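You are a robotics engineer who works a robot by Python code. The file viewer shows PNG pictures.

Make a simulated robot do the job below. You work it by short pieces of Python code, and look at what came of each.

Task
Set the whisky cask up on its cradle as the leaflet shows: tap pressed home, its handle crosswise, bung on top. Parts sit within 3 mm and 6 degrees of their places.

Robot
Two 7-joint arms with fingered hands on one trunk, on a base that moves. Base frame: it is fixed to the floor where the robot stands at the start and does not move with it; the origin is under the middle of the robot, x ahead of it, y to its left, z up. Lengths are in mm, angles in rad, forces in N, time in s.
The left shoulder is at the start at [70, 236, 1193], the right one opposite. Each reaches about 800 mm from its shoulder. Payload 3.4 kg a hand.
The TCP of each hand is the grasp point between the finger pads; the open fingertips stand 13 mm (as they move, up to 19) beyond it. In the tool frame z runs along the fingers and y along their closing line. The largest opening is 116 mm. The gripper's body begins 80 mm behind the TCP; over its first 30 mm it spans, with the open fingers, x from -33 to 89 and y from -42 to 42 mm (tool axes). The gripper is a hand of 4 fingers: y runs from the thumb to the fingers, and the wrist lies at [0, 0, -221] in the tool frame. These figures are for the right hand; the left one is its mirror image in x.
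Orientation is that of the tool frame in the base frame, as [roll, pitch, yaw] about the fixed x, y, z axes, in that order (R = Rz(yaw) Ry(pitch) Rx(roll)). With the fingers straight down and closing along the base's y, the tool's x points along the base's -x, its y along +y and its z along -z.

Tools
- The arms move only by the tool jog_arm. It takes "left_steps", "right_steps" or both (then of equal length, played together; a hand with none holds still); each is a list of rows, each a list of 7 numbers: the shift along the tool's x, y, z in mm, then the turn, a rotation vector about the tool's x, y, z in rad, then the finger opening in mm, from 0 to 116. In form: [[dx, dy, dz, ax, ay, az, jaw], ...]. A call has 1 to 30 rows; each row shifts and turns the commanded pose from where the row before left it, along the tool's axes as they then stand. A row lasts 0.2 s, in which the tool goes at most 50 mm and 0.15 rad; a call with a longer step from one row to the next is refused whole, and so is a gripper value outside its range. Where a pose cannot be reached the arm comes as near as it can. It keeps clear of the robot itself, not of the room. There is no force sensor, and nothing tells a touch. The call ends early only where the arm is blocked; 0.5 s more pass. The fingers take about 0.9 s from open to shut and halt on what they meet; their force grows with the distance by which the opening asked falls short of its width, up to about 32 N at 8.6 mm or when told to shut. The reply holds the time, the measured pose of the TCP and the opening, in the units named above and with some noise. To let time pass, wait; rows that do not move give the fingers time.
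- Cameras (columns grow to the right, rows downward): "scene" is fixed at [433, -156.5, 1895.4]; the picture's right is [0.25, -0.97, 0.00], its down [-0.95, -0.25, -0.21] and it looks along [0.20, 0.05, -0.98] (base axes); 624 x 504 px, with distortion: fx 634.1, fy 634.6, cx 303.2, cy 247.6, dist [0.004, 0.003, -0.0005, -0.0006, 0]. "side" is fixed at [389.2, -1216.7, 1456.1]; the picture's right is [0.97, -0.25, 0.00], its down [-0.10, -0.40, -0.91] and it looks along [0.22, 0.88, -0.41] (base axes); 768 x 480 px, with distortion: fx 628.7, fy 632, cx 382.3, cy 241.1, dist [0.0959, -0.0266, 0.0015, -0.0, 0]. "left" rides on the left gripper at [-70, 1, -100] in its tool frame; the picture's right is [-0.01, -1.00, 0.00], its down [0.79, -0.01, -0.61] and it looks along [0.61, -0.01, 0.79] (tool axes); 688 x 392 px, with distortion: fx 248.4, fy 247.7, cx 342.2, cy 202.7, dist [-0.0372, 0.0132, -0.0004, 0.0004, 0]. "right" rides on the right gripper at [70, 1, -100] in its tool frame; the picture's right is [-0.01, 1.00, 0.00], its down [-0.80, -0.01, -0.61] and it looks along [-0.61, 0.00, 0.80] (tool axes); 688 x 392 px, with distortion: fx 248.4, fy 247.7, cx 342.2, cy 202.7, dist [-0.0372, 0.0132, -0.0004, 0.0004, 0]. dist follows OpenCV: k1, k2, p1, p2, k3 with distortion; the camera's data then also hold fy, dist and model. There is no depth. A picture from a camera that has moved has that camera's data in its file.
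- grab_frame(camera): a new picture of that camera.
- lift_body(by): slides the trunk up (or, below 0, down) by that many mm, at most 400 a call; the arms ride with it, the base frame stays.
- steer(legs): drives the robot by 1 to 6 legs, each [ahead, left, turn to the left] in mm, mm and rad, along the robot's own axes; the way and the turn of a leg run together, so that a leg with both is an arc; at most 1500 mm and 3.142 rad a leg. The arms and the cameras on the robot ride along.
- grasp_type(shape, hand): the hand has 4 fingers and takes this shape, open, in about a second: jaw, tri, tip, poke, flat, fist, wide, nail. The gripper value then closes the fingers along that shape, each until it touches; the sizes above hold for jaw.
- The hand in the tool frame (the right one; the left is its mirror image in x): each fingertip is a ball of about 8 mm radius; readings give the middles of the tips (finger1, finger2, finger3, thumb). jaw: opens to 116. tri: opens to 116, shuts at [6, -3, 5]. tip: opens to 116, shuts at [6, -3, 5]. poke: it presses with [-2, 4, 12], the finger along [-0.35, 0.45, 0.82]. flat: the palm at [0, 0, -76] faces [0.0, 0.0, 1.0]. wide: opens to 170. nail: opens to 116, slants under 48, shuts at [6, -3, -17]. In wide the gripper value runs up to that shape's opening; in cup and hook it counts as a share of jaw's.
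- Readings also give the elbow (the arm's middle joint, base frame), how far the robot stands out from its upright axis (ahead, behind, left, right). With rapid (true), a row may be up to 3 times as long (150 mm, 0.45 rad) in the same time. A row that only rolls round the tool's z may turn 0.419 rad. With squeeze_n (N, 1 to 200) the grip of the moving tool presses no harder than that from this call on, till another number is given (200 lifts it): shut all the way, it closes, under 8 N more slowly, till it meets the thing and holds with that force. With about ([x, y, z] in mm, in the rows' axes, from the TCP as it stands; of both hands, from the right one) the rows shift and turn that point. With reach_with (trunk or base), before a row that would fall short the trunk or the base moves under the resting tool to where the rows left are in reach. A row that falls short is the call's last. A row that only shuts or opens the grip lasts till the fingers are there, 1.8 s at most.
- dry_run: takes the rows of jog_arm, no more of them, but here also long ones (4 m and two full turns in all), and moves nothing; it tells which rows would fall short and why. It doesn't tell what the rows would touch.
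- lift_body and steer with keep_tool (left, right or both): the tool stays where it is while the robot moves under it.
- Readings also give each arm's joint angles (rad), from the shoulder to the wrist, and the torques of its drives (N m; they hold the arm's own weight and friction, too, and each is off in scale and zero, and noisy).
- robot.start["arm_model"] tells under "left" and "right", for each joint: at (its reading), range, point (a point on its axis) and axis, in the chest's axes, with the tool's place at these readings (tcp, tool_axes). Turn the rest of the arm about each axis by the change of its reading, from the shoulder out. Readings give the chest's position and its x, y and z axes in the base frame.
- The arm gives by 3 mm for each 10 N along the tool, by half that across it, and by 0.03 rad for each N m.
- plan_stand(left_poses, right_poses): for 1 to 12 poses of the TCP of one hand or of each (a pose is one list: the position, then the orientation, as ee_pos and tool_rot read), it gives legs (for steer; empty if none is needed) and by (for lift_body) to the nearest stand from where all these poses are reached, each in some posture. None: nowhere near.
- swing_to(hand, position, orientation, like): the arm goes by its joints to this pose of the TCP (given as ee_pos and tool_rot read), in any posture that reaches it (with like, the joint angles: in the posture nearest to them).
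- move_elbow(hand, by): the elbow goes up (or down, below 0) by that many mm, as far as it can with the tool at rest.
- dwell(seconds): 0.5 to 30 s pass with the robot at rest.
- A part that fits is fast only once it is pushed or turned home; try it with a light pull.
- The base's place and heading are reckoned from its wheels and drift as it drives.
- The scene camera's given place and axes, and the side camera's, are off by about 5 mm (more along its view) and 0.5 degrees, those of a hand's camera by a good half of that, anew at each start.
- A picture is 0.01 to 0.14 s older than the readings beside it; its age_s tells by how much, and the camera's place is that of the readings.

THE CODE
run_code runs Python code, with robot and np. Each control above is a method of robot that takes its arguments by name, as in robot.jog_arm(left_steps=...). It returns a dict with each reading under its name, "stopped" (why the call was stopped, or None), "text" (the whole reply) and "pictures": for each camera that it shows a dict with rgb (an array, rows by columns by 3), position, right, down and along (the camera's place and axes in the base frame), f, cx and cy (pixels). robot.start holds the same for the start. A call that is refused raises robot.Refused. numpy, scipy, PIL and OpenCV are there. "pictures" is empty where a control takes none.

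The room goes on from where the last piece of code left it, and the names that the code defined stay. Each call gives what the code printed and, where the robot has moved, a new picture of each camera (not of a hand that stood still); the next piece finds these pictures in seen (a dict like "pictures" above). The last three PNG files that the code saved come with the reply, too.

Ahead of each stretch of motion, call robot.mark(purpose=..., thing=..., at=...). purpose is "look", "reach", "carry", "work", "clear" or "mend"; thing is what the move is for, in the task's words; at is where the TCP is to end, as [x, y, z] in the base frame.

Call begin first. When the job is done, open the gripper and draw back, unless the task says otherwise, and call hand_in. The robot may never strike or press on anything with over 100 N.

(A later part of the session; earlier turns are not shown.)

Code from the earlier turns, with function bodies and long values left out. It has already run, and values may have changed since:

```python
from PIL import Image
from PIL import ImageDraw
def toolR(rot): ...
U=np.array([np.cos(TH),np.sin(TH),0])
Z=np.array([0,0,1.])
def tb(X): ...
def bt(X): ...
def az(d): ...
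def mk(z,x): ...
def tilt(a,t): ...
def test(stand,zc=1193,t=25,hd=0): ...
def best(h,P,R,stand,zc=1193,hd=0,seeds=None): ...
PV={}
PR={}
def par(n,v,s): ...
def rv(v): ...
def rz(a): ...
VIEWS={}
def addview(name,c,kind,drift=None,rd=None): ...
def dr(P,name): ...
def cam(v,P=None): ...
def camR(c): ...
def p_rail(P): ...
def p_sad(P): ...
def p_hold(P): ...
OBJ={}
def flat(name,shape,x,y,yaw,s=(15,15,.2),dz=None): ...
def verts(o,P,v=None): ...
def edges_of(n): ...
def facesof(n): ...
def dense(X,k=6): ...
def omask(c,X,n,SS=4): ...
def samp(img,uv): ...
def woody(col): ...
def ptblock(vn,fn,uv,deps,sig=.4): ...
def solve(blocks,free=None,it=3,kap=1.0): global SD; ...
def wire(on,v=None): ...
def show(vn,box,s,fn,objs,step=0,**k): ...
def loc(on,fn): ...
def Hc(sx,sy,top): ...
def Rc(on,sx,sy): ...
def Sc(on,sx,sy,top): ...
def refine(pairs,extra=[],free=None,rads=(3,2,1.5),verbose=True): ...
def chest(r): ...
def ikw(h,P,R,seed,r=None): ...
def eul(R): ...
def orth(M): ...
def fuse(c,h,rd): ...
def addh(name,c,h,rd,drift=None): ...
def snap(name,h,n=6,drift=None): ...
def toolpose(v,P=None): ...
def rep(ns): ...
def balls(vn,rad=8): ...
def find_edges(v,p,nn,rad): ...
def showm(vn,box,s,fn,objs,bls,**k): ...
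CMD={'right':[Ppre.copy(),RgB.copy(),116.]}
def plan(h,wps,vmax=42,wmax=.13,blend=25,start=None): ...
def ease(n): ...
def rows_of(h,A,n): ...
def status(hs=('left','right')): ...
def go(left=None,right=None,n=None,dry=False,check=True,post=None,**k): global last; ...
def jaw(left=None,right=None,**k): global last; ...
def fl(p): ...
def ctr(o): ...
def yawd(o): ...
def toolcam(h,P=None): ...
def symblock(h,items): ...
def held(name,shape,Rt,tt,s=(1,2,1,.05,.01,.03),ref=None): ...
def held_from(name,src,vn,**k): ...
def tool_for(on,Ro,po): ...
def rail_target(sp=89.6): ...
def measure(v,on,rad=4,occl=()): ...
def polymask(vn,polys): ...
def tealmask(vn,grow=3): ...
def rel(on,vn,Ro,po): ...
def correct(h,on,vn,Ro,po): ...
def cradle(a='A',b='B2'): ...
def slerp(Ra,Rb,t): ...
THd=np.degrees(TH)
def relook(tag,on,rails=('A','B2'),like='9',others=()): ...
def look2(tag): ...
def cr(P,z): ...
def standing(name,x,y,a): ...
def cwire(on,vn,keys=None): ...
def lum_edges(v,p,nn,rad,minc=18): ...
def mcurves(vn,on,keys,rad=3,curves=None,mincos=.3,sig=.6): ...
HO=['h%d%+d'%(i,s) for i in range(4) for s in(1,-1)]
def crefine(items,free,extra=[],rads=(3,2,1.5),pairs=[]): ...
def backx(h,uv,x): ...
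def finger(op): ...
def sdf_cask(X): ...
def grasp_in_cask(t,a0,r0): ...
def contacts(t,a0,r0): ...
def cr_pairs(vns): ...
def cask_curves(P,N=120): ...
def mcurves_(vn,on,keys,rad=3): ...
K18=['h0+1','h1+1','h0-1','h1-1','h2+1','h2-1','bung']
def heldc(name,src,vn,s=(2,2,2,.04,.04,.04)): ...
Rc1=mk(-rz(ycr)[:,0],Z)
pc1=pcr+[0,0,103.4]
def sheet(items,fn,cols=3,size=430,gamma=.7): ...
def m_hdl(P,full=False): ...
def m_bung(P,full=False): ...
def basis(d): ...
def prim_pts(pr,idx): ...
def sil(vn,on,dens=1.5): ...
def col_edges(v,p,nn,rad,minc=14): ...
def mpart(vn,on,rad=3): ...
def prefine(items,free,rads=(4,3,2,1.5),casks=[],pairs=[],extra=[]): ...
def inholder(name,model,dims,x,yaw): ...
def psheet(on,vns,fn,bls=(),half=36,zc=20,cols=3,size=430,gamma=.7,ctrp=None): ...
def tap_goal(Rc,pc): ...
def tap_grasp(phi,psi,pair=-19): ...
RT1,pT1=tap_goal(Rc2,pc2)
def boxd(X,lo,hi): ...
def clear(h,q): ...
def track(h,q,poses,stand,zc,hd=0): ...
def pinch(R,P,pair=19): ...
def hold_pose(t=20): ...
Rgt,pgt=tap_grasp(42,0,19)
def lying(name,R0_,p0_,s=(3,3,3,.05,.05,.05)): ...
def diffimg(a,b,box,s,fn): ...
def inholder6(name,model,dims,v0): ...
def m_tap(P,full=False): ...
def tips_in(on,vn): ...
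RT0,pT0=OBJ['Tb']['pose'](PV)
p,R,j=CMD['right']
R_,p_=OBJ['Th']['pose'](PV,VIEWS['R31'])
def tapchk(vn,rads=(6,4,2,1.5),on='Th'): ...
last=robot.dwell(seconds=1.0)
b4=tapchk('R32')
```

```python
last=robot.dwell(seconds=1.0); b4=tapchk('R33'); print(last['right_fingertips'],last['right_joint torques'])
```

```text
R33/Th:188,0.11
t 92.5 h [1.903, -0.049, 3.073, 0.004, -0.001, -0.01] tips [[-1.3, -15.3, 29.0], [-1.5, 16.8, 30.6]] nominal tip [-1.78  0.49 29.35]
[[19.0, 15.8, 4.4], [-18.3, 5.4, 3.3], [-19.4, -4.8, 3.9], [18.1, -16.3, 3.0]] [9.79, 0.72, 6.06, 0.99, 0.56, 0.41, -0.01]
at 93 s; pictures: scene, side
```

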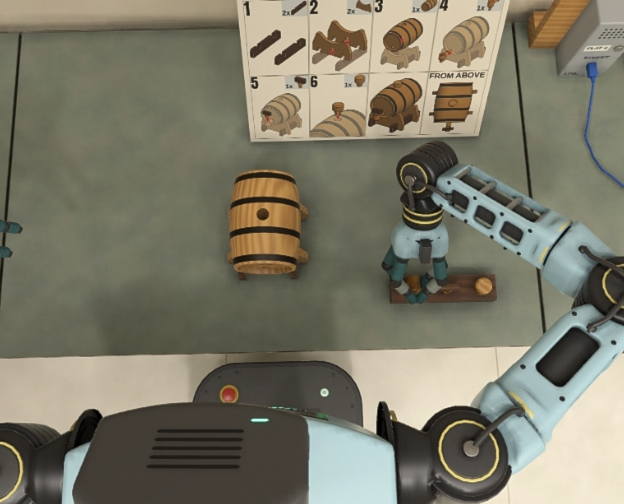

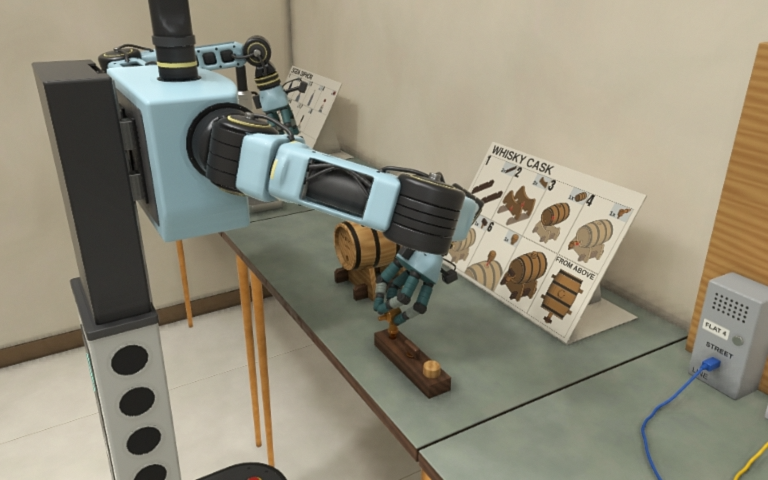

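```python
p,R,j=CMD['right']
go(right=[(p+[0,0,32],R,0)],vmax=10); print(last['right_fingertips'])
b4=tapchk('R34'); snap('D34','side'); VIEWS['D34']['with_right']='R34'
OBJ['Th']['model']=lambda P:m_tap(P,True); OBJ['Th']['deps']=['h_Th','tapd','spig']
psheet('Th',['R34','D34'],'b.png',b4,half=48,cols=2,size=700,zc=10)
```

```text
t 94.2 stopped None
right pos [ 634.1 -281.8  918.1] tb [ 534.19 -442.87  918.1 ] dev [-0.81 -0.17  0.74] rot [0.0026, -0.0023, 0.0011] grip 14.2 q [1.365, 1.035, -1.669, 1.852, -1.215, 1.831, -0.724] tq [10.29, 0.32, 6.27, 1.17, 0.67, 0.51, 0.04]
[[19.0, 15.8, 4.4], [-18.3, 5.4, 3.3], [-19.4, -4.8, 3.9], [18.1, -16.3, 3.0]]
R34/Th:187,0.10
t 94.2 h [2.106, -0.065, 3.055, 0.003, -0.009, -0.01] tips [[-1.3, -15.3, 29.1], [-1.5, 16.8, 30.7]] nominal tip [-1.75  0.48 29.38]
at 94 s; pictures: scene, right, side, b.png
```

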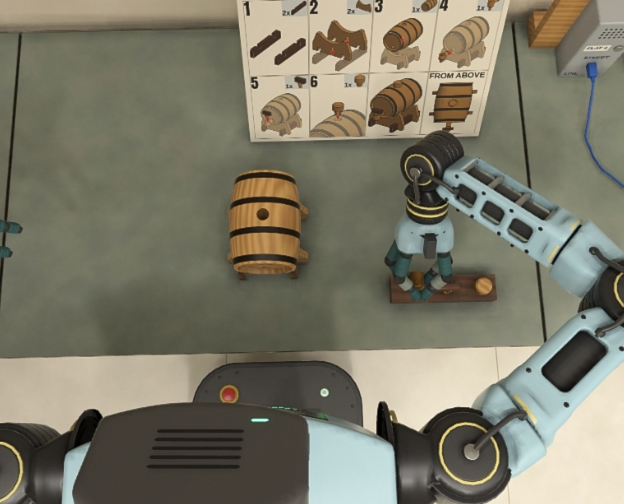

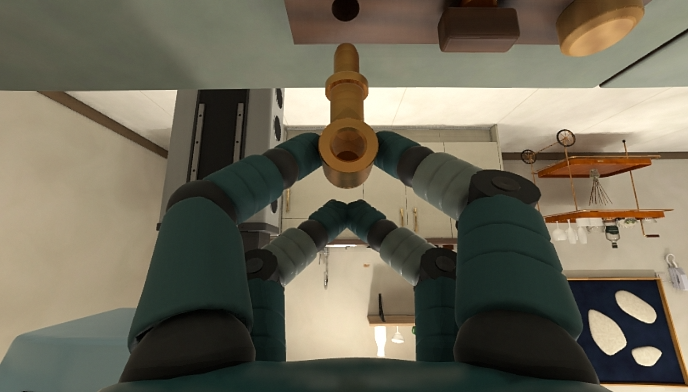

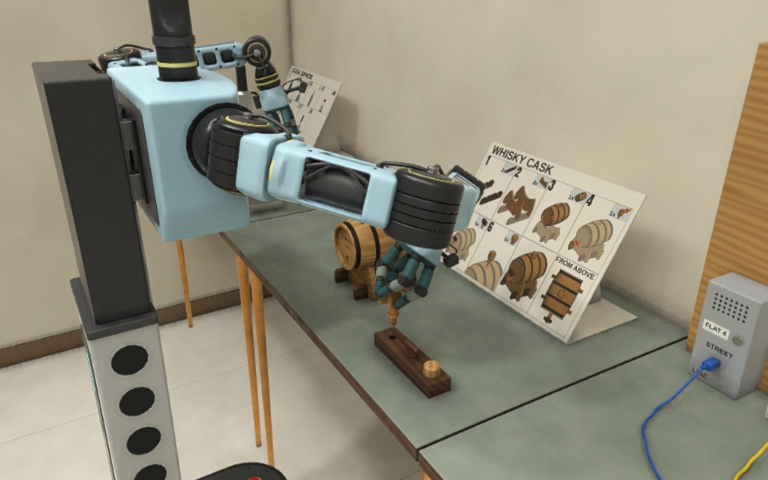

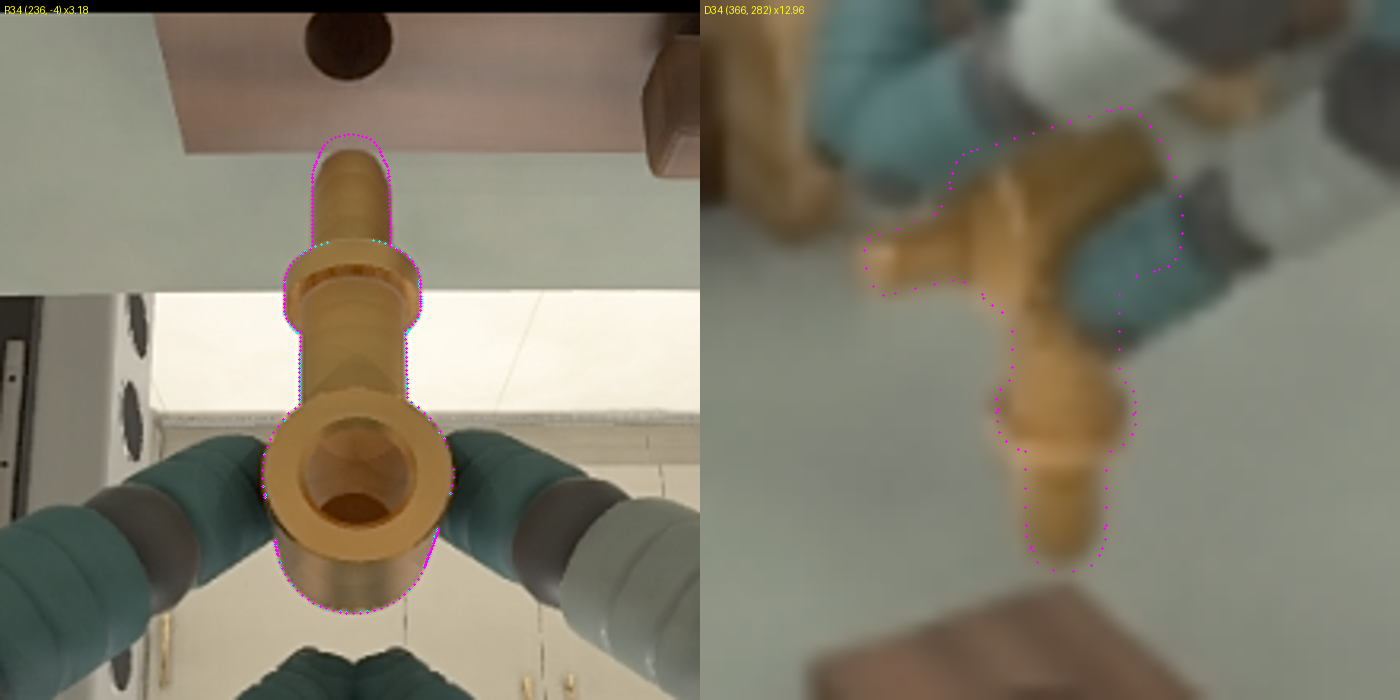

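```python
PV['spig']=np.array([5.4,15,4,18.5]); polymask('D34',[[(360,280),(420,280),(420,309),(397,309),(392,299),(380,297),(360,297)]])
b4=prefine([('R34','Th'),('D34','Th')],['h_Th','spig','n_R34'],rads=(3,2,1.5)); rep(['h_Th','spig'])
p,R,j=CMD['right']; Rm=mk(tilt(THd,8),U)
go(right=[(bt([560,-385,935]),Rm,0)],wmax=.11)
b4=tapchk('R35')
psheet('Th',['R35'],'b.png',b4,half=48,cols=1,size=700,zc=10)
```

```text
R34/Th:250,0.09 D34/Th:63,0.11
h_Th [1.9062, -0.0935, 3.0028, 0.0019, -0.006, -0.0101] [0.168, 0.023, 0.077, 0.001, 0.004, 0.004]
spig [5.7362, 15.3444, 4.6556, 18.5459] [0.049, 0.285, 0.149, 0.263]
t 97.0 stopped None
right pos [ 643.3 -218.4  933.5] tb [ 560.2  -384.33  933.5 ] dev [ 0.01  0.7  -1.5 ] rot [-0.0067, 0.0144, -0.0054] grip 14.1 q [1.501, 1.211, -1.667, 2.513, -1.84, 1.466, -0.237] tq [7.65, -0.65, 5.32, 0.58, -0.12, -0.04, 0.04]
R35/Th:245,0.15
t 97.0 h [-0.121, -0.431, 3.122, -0.004, 0.045, -0.016] tips [[-0.6, -15.1, 28.9], [-1.0, 17.0, 30.7]] nominal tip [-1.12  0.66 29.28]
at 97 s; pictures: scene, right, side, b.png
```

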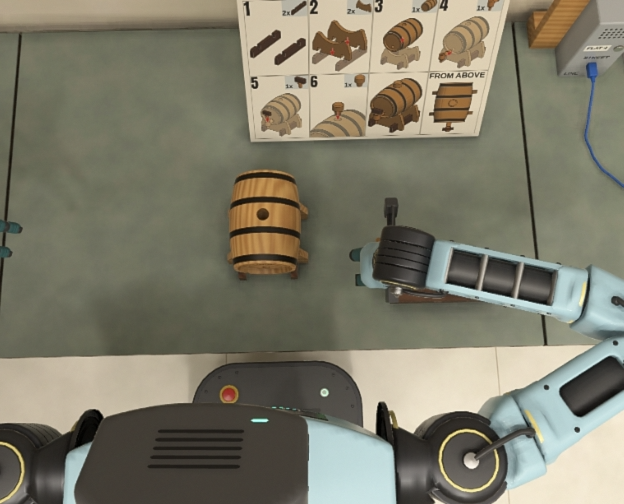

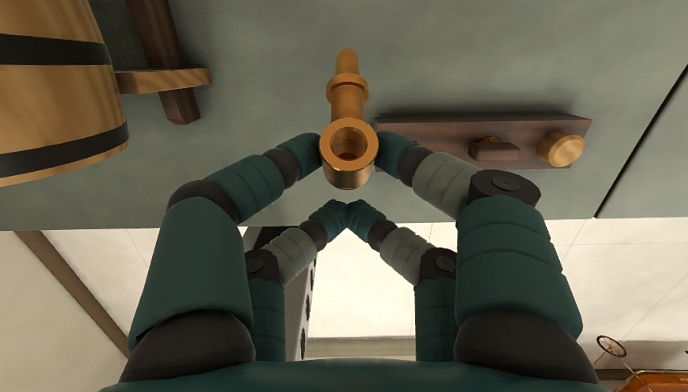

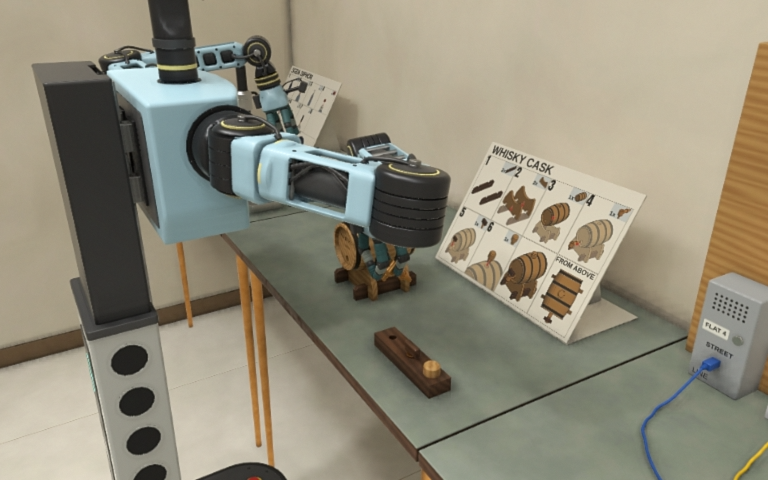

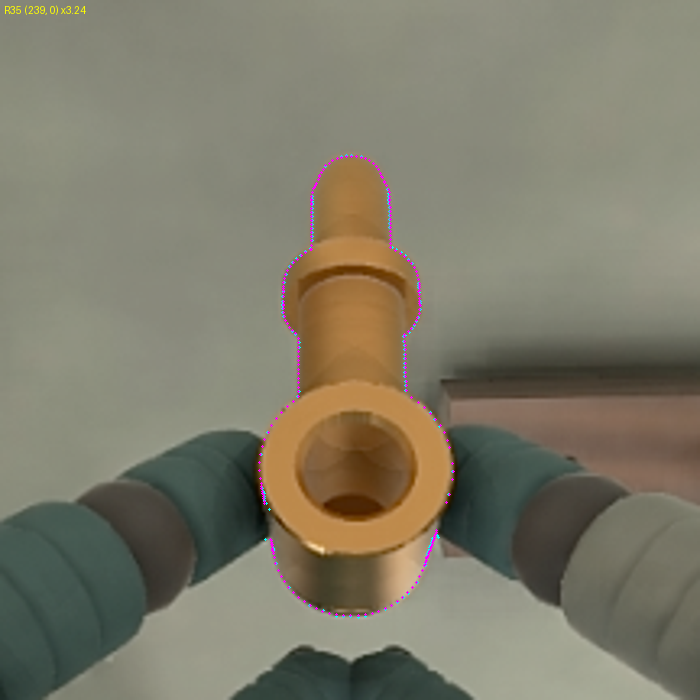

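```python
prev=last
last=robot.steer(legs=[[-180,0,0]],keep_tool='right'); print(last['stopped'],last['robot x, y, heading'],last['chest position']); status()
b4=tapchk('R36')
```

```text
None [98.6, -171.6, 0.28] [101.7, -170.6, 1191.8]
t 101.3 stopped None
left pos [ 363.3  324.4 1030. ] tb [ 437.53  213.99 1030.  ] dev [-175.39  -50.35    0.  ] rot [-0.0009, 0.004, -0.0037] grip 116.1 q [1.511, 1.747, -1.342, 2.117, -1.456, 1.449, -1.642] tq [5.29, 1.19, 5.92, -0.41, 0.18, -0.32, 0.11]
right pos [ 641.5 -220.6  933.6] tb [ 557.87 -385.96  933.6 ] dev [-1.79 -1.5  -1.4 ] rot [-0.0072, 0.0163, -0.0064] grip 14.2 q [1.491, 0.845, -1.585, 1.765, -1.738, 1.435, -0.625] tq [12.68, 0.19, 7.34, 0.53, -0.11, -0.07, 0.05]
R36/Th:233,0.11
t 101.3 h [-0.14, -0.82, 3.299, -0.026, 0.047, -0.001] tips [[0.4, -14.7, 29.6], [-0.9, 16.2, 30.4]] nominal tip [-1.14  0.41 29.12]
at 101 s; pictures: scene, left, side
```

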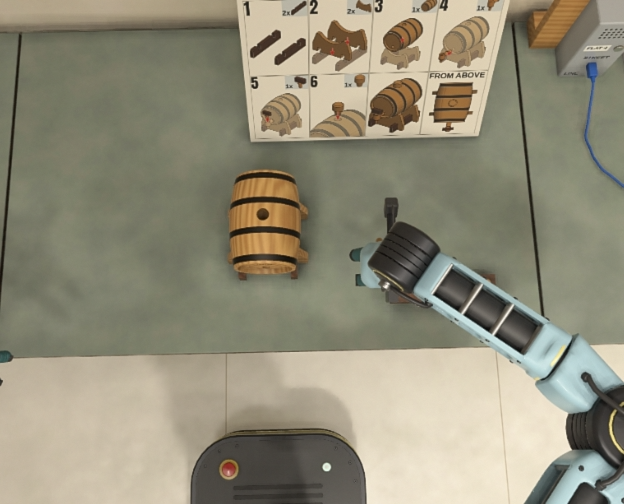

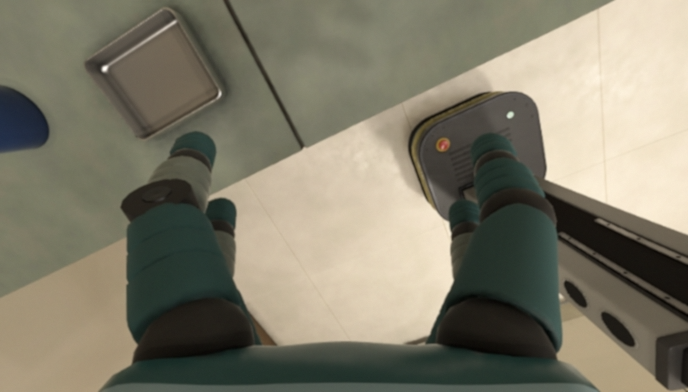

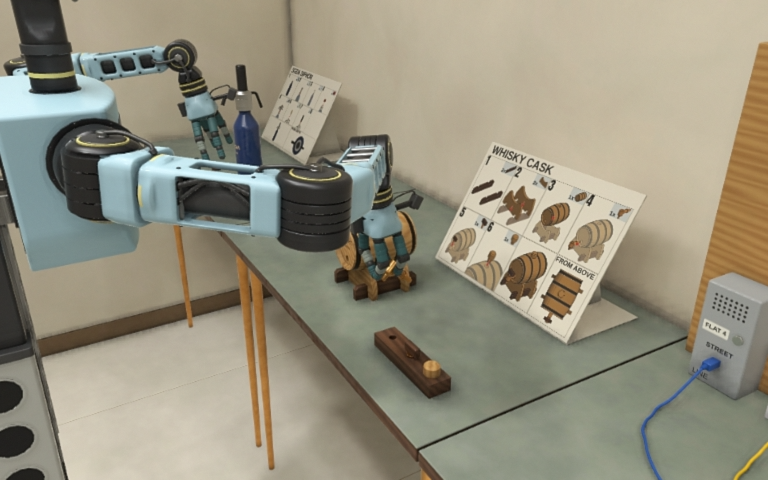

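```python
print([k for k in PV if not k.startswith('n_')])
rep(['cask','hoop','hdld','stem','bungd','bstem','hold','z0','p_H','p_K','p_G','p_C2','h_Th'])
print(list(VIEWS)[-12:])
print(list(OBJ))
```

```text
['c_scene', 'b_scene', 'c_side', 'b_side', 'c_left', 'b_left', 'c_right', 'b_right', 'z0', 'rail', 'sad', 'hold', 'p_A', 'p_B', 'p_H', 'p_S1', 'p_S2', 'd0', 'h_Bh', 'h_S2h', 'p_B2', 'p_A3', 'p_B3', 'p_F', 'h_S1h', 'cask', 'hoop', 'p_C', 'p_N', 'h_Ch', 'tapd', 'spig', 'hdld', 'stem', 'bungd', 'bstem', 'p_T', 'p_K', 'p_G', 'p_C2', 'h_Th', 'p_T2', 'p_Ta', 'p_Tb']
cask [74.893, 57.9592, 48.9395, 43.5, 8.1176, 27.7504, 5.9109, 9.6483, 0.1673] 
hoop [18.9773, 29.0425, 60.9601, 70.964] 
hdld [17.6624, 5.5739, 4.3323, 21.6852, 2.0056, 9.7765, 3.9769] 
stem [5.3, 12.0, 4.5, 14.0] 
bungd [13.924, 14.936, 11.3251, 17.725] 
bstem [9.0, 12.0, 8.0, 14.0] 
hold [89.7672, 25.6967, 21.8773] 
z0 [800.3581] 
p_H [660.7324, -336.2544, -1.2878] 
p_K [4.9864, -0.116, -0.0016, 0.0001, 0.0018] 
p_G [65.0927, -0.1296, -0.0162, -0.0094, -0.0105] 
p_C2 [-0.2225, 0.1884, -0.0703, -0.0002, 0.0035, -0.0025] 
h_Th [-0.14, -0.8198, 3.299, -0.0262, 0.0469, -0.0014] [0.127, 0.024, 0.084, 0.001, 0.003, 0.004]
['S27', 'R28', 'R29', 'R30', 'R31', 'R32a', 'R32', 'R33', 'R34', 'D34', 'R35', 'R36']
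['A', 'B', 'H', 'S1', 'S2', 'Bh', 'S2h', 'B2', 'A3', 'B3', 'F', 'S1h', 'C', 'N', 'Ch', 'T', 'K', 'G', 'C2', 'Th', 'T2', 'Ta', 'Tb']
at 101 s; pictures: none, as the robot has not moved
```

```python
par('d1',[0,0,0],[5,5,.01])
snap('S37','scene'); snap('D37','side'); snap('R37','right',drift='d1'); snap('L37','left',drift='d1')
for v in ['S37','D37','R37','L37']:
    Image.fromarray(VIEWS[v]['rgb'].astype(np.uint8)).save('/tmp/%s.png'%v)
W=Image.new('RGB',(688,784)); W.paste(Image.open('/tmp/R37.png'),(0,0)); W.paste(Image.open('/tmp/L37.png'),(0,392)); W=W.resize((1032,1176),Image.BICUBIC); W.save('/tmp/hands.png')
Image.open('/tmp/S37.png').resize((1248,1008),Image.BICUBIC).save('/tmp/s.png'); Image.open('/tmp/D37.png').resize((1536,960),Image.BICUBIC).save('/tmp/d.png')
print(VIEWS['R37']['deps'],VIEWS['R36']['deps'],VIEWS['R35']['deps'],VIEWS['R35']['drift'],PV['d0'],HO,K18,PV['tapd'],PV['spig'])
```

```text
['c_right', 'b_right', 'n_R37', 'd1'] ['c_right', 'b_right', 'n_R36'] ['c_right', 'b_right', 'n_R35'] None [ 2.26 -0.14 -0.  ] ['h0+1', 'h0-1', 'h1+1', 'h1-1', 'h2+1', 'h2-1', 'h3+1', 'h3-1'] ['h0+1', 'h1+1', 'h0-1', 'h1-1', 'h2+1', 'h2-1', 'bung'] [ 33.51  11.34  11.84 -11.79 -17.77 -29.56   4.66   3.92   7.36   9.58   4.43   6.  ] [ 5.74 15.34  4.66 18.55]
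at 101 s; pictures: hands.png, s.png, d.png
```

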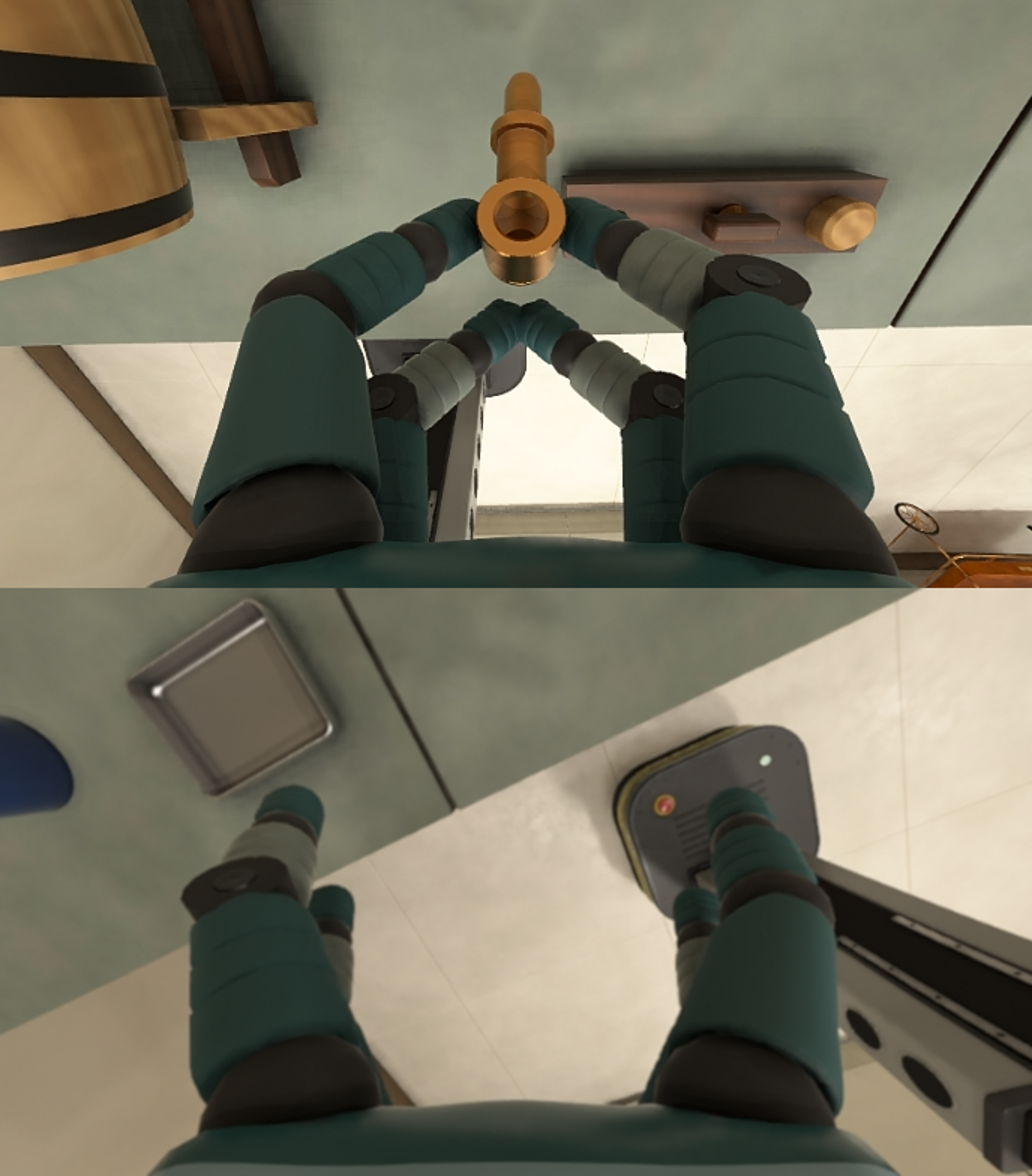

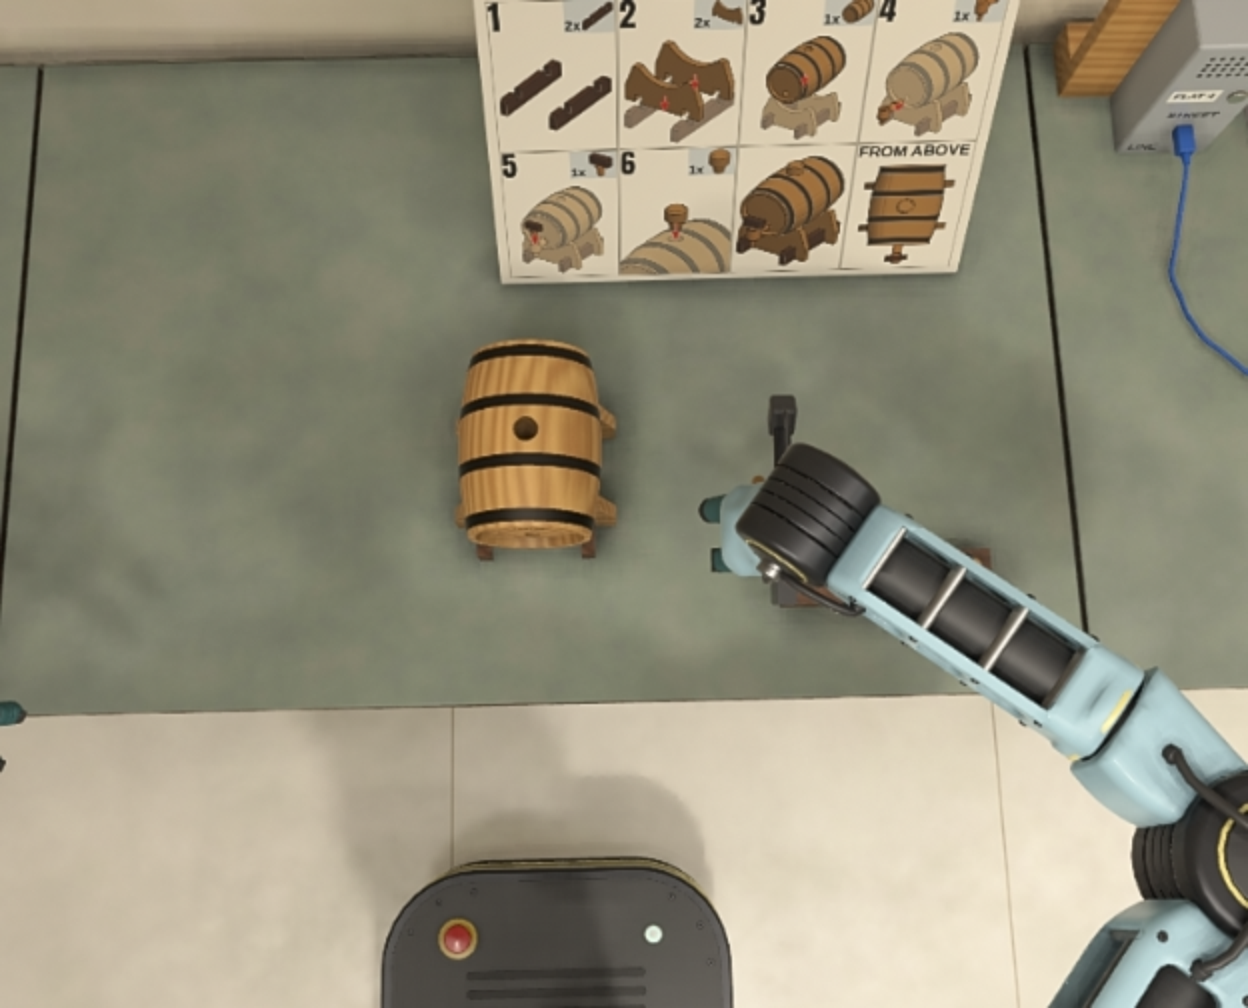

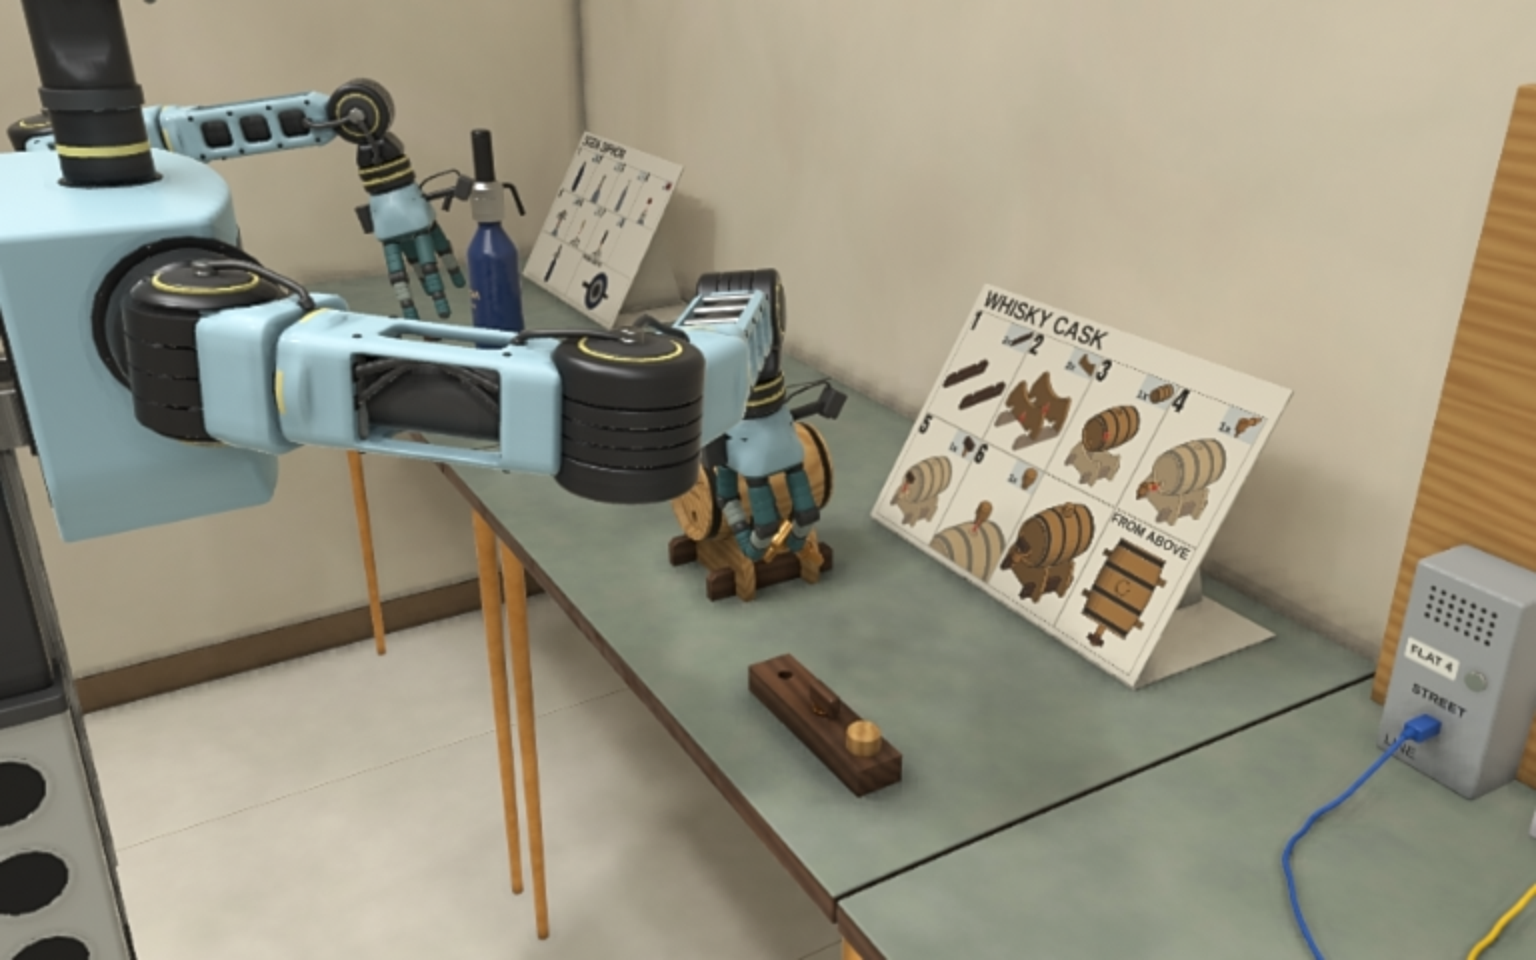

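```python
tealmask('R37',3)
polymask('R37',[[(310,40),(385,40),(385,195),(310,195)],[(120,392),(160,200),(300,125),(400,125),(545,170),(600,392)]])
show('R37',(0,0,688,260),2,'/tmp/a.png',['H','F','N','A3','B3',cwire('C2','R37')])
b=prefine([('R37','K'),('R37','G')],['d1','n_R37'],rads=(6,4,3,2,1.5),casks=[('R37','C2',HO)],pairs=[('R37','H')])
rep(['d1','n_R37'])
showm('R37',(0,0,688,260),2,'/tmp/b.png',['H','F','N','A3','B3',cwire('C2','R37')],b)
```

```text
R37/K:43,0.20 R37/G:106,0.06 R37/C2:71,0.09 R37/H:88,0.28
d1 [1.0425, 1.1956, 0.002] [0.477, 0.485, 0.001]
n_R37 [0.0085, 0.0097, 0.2194, 0.0006, -0.0001, 0.0] [0.448, 0.448, 0.218, 0.001, 0.001, 0.001]
at 101 s; pictures: a.png, b.png
```

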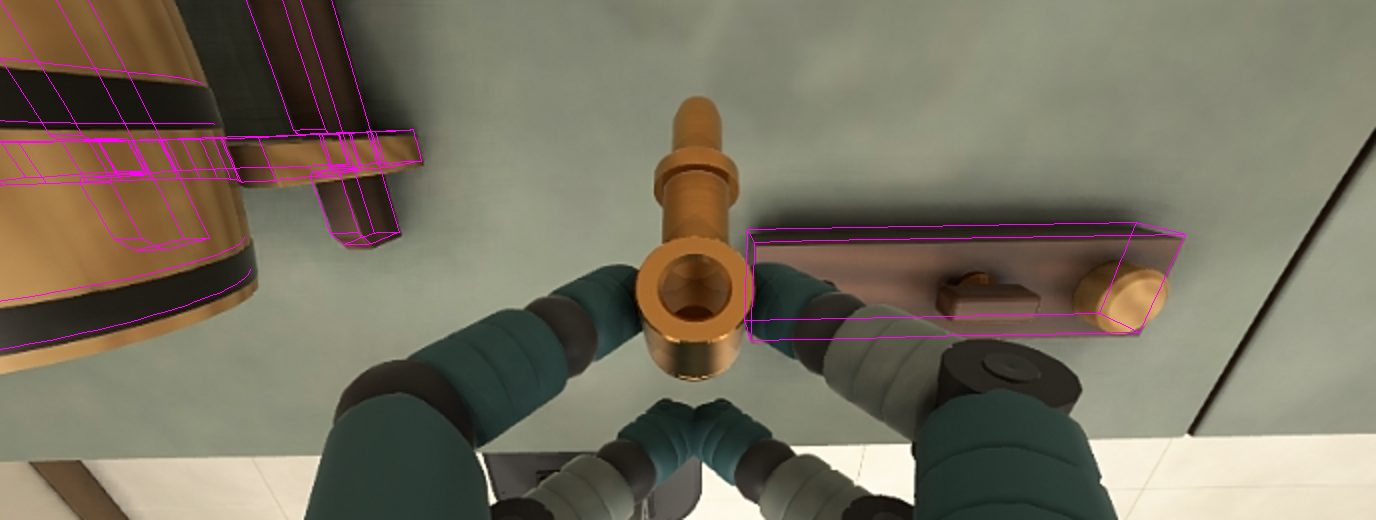

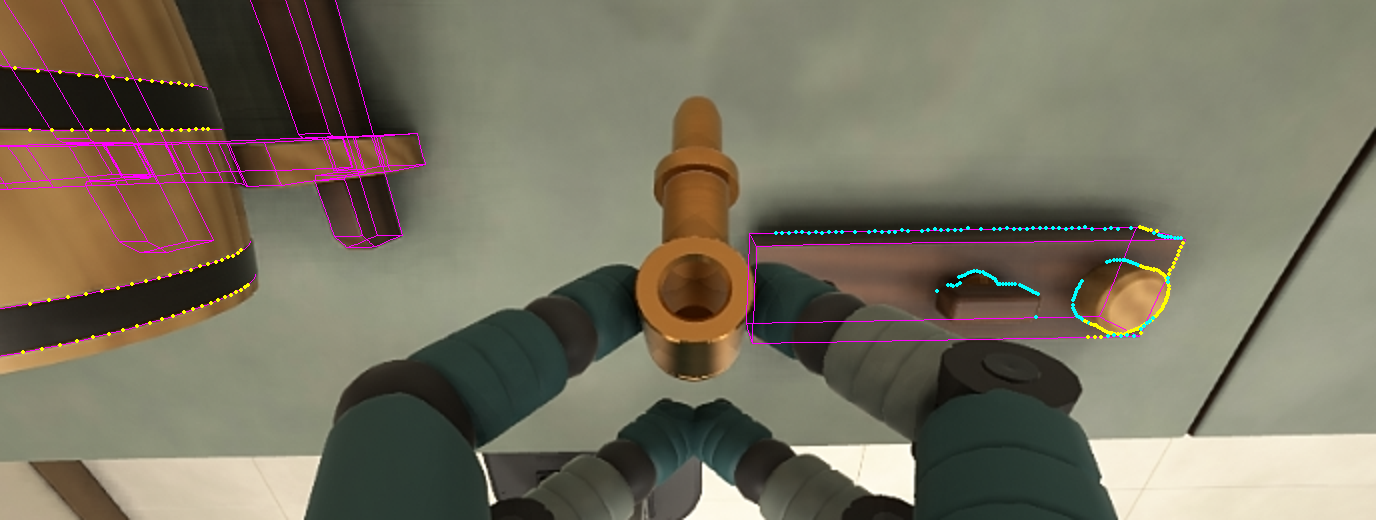

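```python
print(last['text'][:2500])
def odo(p,R,d='d1'):
    Q,t=dr(PV,d); return Q.T@(np.array(p)-t),Q.T@R
def tru(p,R,d='d1'):
    Q,t=dr(PV,d); return Q@np.array(p)+t,Q@R
# refit cask with scene view
polymask('S37',[[(345,190),(624,190),(624,504),(345,504)]])
b=crefine([('S37','C2',K18)],['p_C2'])
rep(['p_C2']); Rc2,pc2=OBJ['C2']['pose'](PV,None); print(tb(pc2),tb(pc1))
rel('C2','S37',Rc1,pc1)
RT1,pT1=tap_goal(Rc2,pc2); pI,RI=tool_for('Th',RT1,pT1); print('seat',tb(pT1),'tool',tb(pI),RI.T@Z,RI.T@U)
pH,RH=hold_pose(23); print(tb(pH),RH.T@Z,RH.T@U)
print(CMD['left'],last['left_ee_pos'],toolR(last['left_tool_rot']))
```

```text
t: 101.3
left_ee_pos: [363.3, 324.4, 1030.0]
left_tool_rot: [-3.14, 0.258, 2.976]
left_grip_width: 116.1
left_shape: jaw
left_fingertips: [[-18.7, 67.1, 5.5], [19.0, 66.5, 4.4], [20.0, -65.2, 4.2], [-18.7, -67.2, 4.5]]
left_joint angles: [1.511, 1.747, -1.342, 2.117, -1.456, 1.449, -1.642]
left_joint torques: [5.29, 1.19, 5.92, -0.41, 0.18, -0.32, 0.11]
left_elbow: [4.8, 333.6, 1199.4]
right_ee_pos: [641.5, -220.6, 933.6]
right_tool_rot: [3.139, -0.122, 0.268]
right_grip_width: 14.2
right_shape: tri
right_fingertips: [[19.2, 15.1, 2.7], [-18.3, 5.4, 3.3], [-19.4, -4.8, 3.9], [18.3, -15.8, 3.4]]
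right_joint angles: [1.491, 0.845, -1.585, 1.765, -1.738, 1.435, -0.625]
right_joint torques: [12.68, 0.19, 7.34, 0.53, -0.11, -0.07, 0.05]
right_elbow: [476.8, -500.6, 1173.9]
trunk travel left (down, up): [-698.0, 242.0]
robot x, y, heading: [98.6, -171.6, 0.28]
stands out: [589.0, 263.0, 572.0, 486.0]
chest position: [101.7, -170.6, 1191.8]
chest axes: [[0.9602, 0.2794, -0.0027], [-0.2794, 0.9602, -0.0006], [0.0025, 0.0013, 1.0]]
S37/C2:314,0.12
p_C2 [1.2693, -0.1227, 0.4778, -0.0013, 0.0055, -0.0009] [1.753, 0.451, 0.677, 0.004, 0.005, 0.008]
[ 642.07 -201.35  906.21] [ 642.66 -201.16  904.33]
C2 offset (u,v,z) [-0.59 -0.18  1.88] rot [-0.0005, 0.0037, -0.0021]
seat [ 575.19 -200.85  878.71] tool [ 530.95 -200.58  866.03] [ 0.77  0.01 -0.63] [0.63 0.02 0.77]
[ 642.11 -201.34  918.21] [-0.39 -0.   -0.92] [-0.92  0.01  0.39]
[array([ 538.69,  374.75, 1030.  ]), array([[-0.95,  0.16,  0.26],
       [ 0.16,  0.99, -0.04],
       [-0.26,  0.  , -0.97]]), 116.0] [363.3, 324.4, 1030.0] [[-0.95  0.17  0.25]
 [ 0.16  0.99 -0.04]
 [-0.26 -0.   -0.97]]
at 101 s; pictures: none, as the robot has not moved
```

```python
print(list(VIEWS))
vs=[v for v in VIEWS if v[1:3].isdigit() and int(v[1:3])>=20]
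ims=[]
for v in vs:
    im=show(v,(0,0,VIEWS[v]['rgb'].shape[1],VIEWS[v]['rgb'].shape[0]),.5,'/tmp/t.jpg',[cwire('C2',v)]); d=ImageDraw.Draw(im); d.text((3,3),v+(' m' if 'mask' in VIEWS[v] else ''),fill=(255,255,0)); ims.append(im)
W=Image.new('RGB',(384*5,252*-(-len(ims)//5)))
for i,im in enumerate(ims): W.paste(im,((i%5)*384,(i//5)*252))
W.save('/tmp/a.png')
```

```text
['S0', 'D0', 'R0', 'R1', 'L1', 'R2', 'R3', 'L3', 'R4', 'L4', 'R5', 'L5', 'R6', 'S6', 'D6', 'R7', 'S7', 'D7', 'R8', 'L9', 'R9', 'S9', 'D9', 'L10', 'R10', 'D10', 'L11', 'R11', 'D11', 'L12', 'R12', 'D12', 'L13', 'R13', 'S13', 'D13', 'L14', 'R14', 'D14', 'L15', 'R15', 'D15', 'L16', 'R16', 'D16', 'R17', 'S17', 'D17', 'R18', 'L18', 'R19', 'R20', 'R21', 'S21', 'D21', 'R22', 'S22', 'D22', 'R23', 'R24', 'S24', 'D24', 'R25', 'R26', 'R27', 'D27', 'S27', 'R28', 'R29', 'R30', 'R31', 'R32a', 'R32', 'R33', 'R34', 'D34', 'R35', 'R36', 'S37', 'D37', 'R37', 'L37']
at 101 s; pictures: a.png
```

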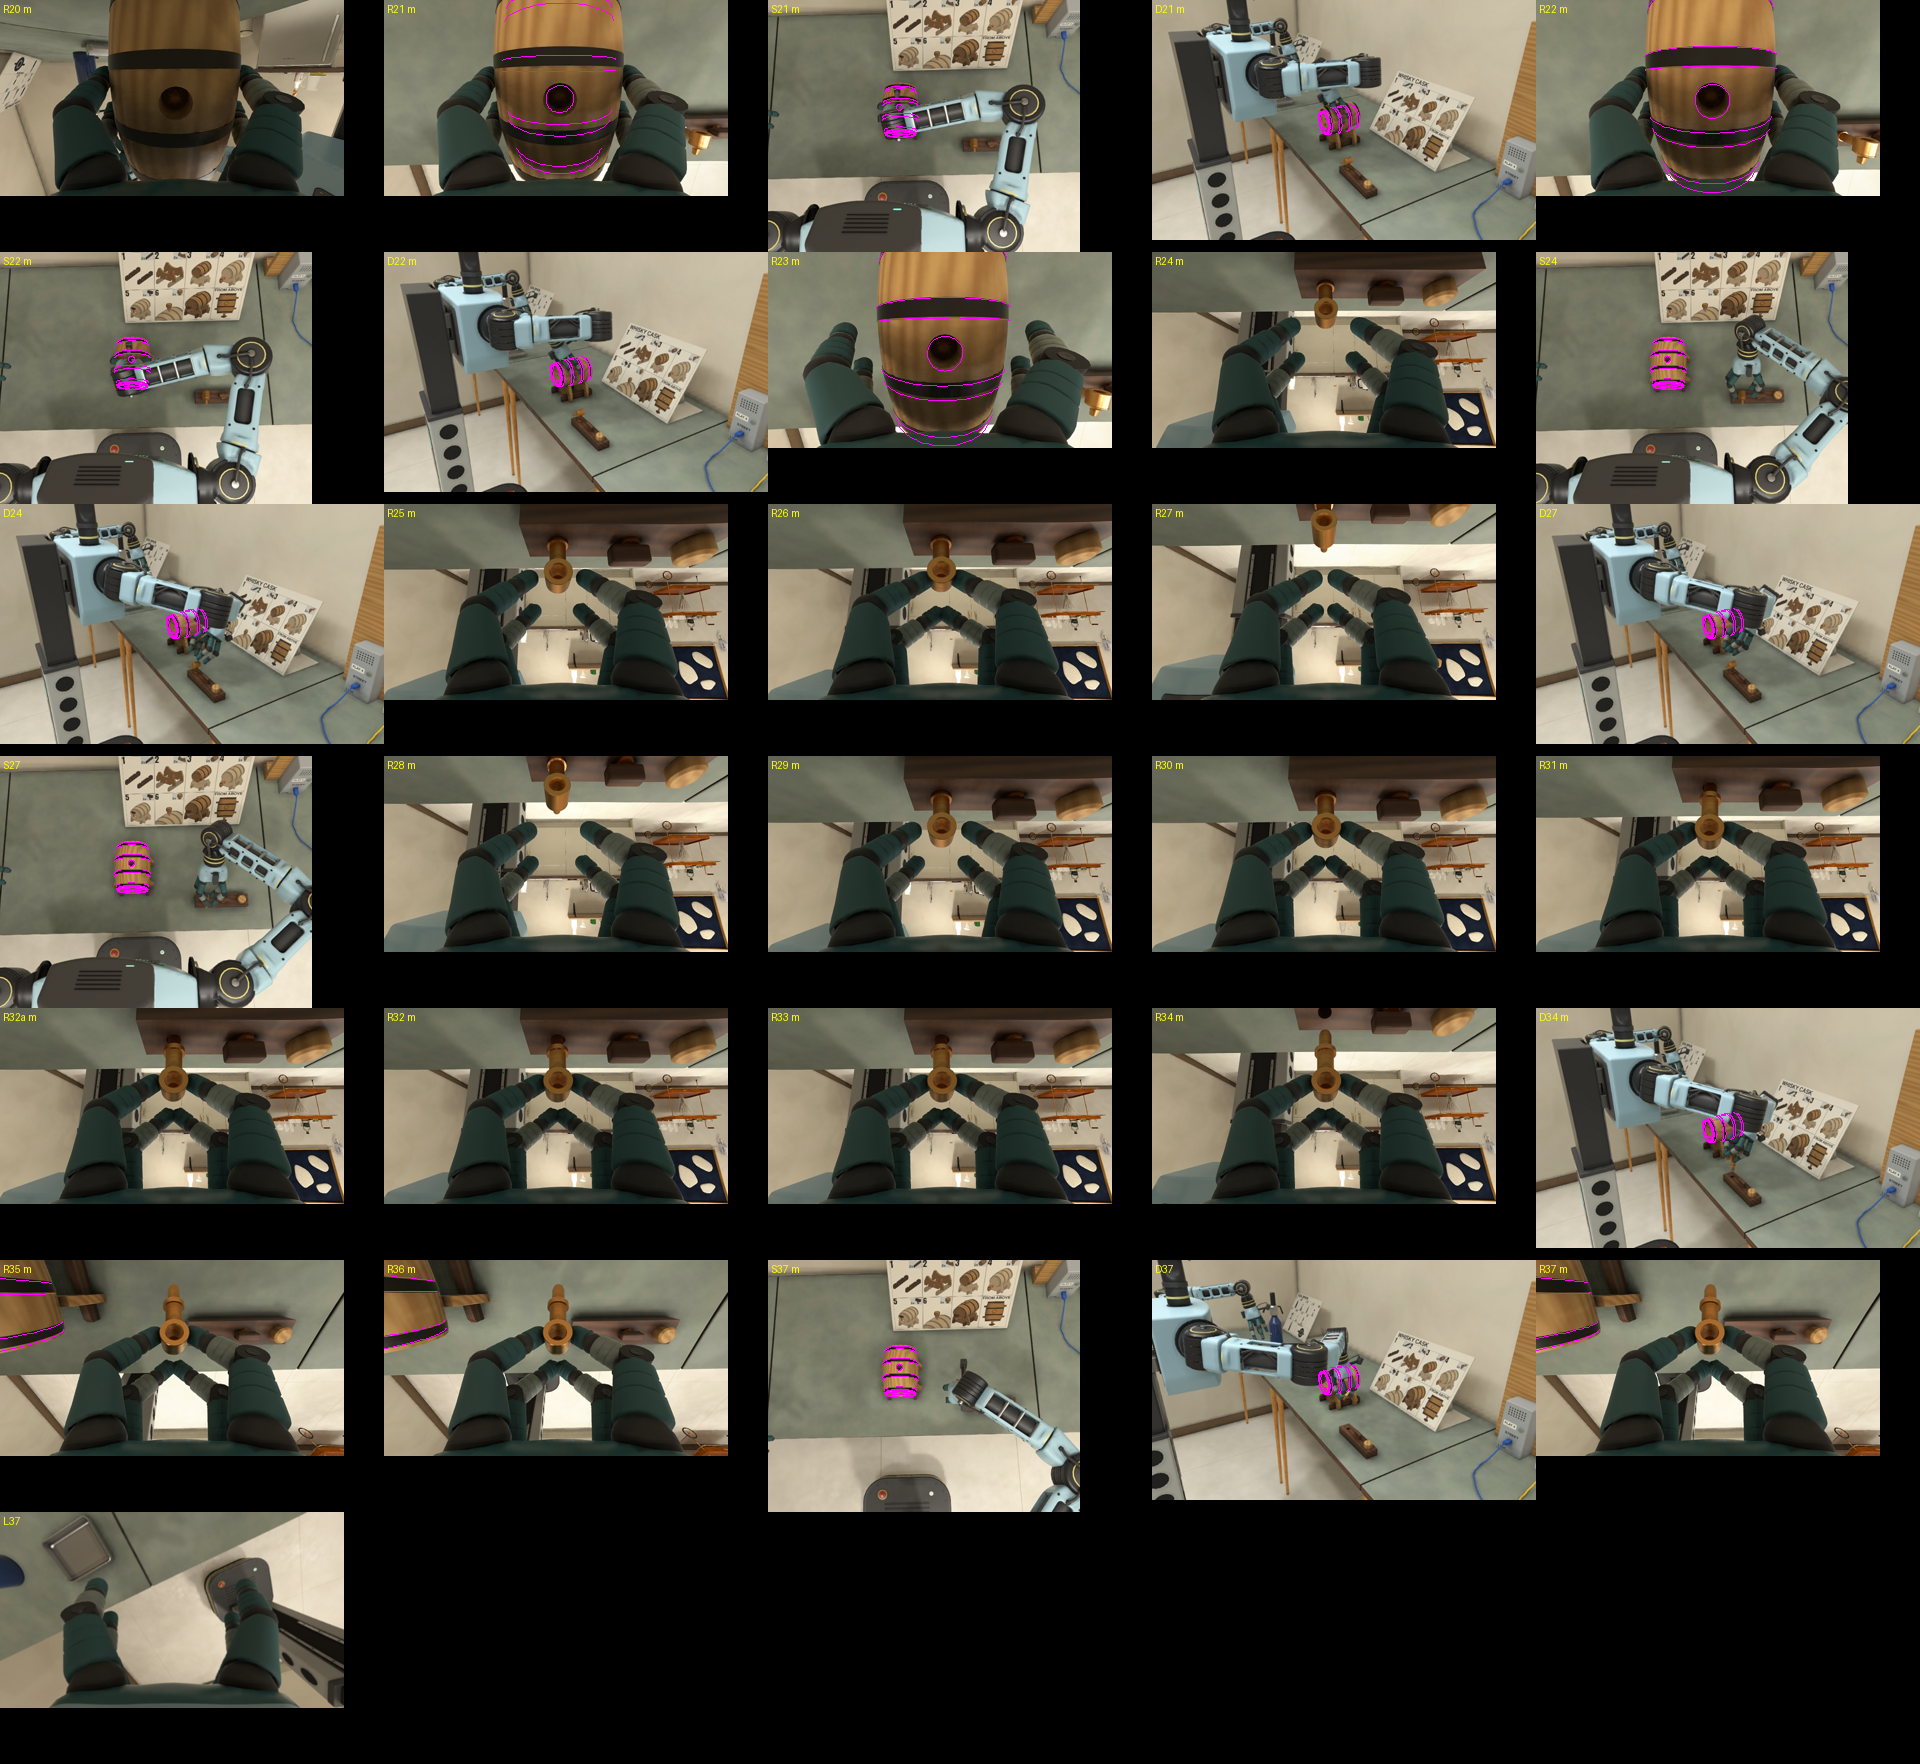

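```python
PV['p_C2'][:]=[-0.2225, 0.1884, -0.0703, -0.0002, 0.0035, -0.0025]
polymask('D37',[[(345,200),(420,200),(420,290),(358,290),(356,240)]])
b=crefine([('S37','C2',K18),('S27','C2',K18),('R23','C2',K18),('R35','C2',HO),('R37','C2',HO),('D24','C2',HO+['tap']),('D34','C2',HO+['tap'])],['p_C2','n_R23','n_R35'])
rep(['p_C2']); Rc2,pc2=OBJ['C2']['pose'](PV,None); print(tb(pc2),tb(pc1))
rel('C2','S37',Rc1,pc1)
RT1,pT1=tap_goal(Rc2,pc2); pI,RI=tool_for('Th',RT1,pT1); print('seat',tb(pT1),'tool',tb(pI),RI.T@Z,RI.T@U)
pH,RH=hold_pose(23); print(tb(pH))
CMD['left']=[np.array(last['left_ee_pos'])+[1.6,-1.3,.3],rz(-.003)@CMD['left'][1],116.]
status()
```

```text
S37/C2:314,0.13 S27/C2:314,0.13 R23/C2:159,0.21 R35/C2:72,0.09 R37/C2:72,0.09 D24/C2:244,0.15 D34/C2:231,0.17
p_C2 [-0.5407, 0.0209, -0.154, -0.0015, 0.0025, -0.0017] [0.153, 0.092, 0.048, 0.001, 0.001, 0.002]
[ 642.7  -201.21  904.4 ] [ 642.66 -201.16  904.33]
C2 offset (u,v,z) [ 0.04 -0.05  0.07] rot [0.0003, 0.0008, -0.0023]
seat [ 575.91 -200.67  876.7 ] tool [ 531.71 -200.39  863.89] [ 0.77  0.01 -0.63] [0.63 0.02 0.77]
[ 642.71 -201.21  916.4 ]
t 101.3 stopped None
left pos [ 363.3  324.4 1030. ] tb [ 437.53  213.99 1030.  ] dev [-1.6  1.3 -0.3] rot [-0.0009, 0.004, -0.0007] grip 116.1 q [1.511, 1.747, -1.342, 2.117, -1.456, 1.449, -1.642] tq [5.29, 1.19, 5.92, -0.41, 0.18, -0.32, 0.11]
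right pos [ 641.5 -220.6  933.6] tb [ 557.87 -385.96  933.6 ] dev [-1.79 -1.5  -1.4 ] rot [-0.0072, 0.0163, -0.0064] grip 14.2 q [1.491, 0.845, -1.585, 1.765, -1.738, 1.435, -0.625] tq [12.68, 0.19, 7.34, 0.53, -0.11, -0.07, 0.05]
at 101 s; pictures: none, as the robot has not moved
```

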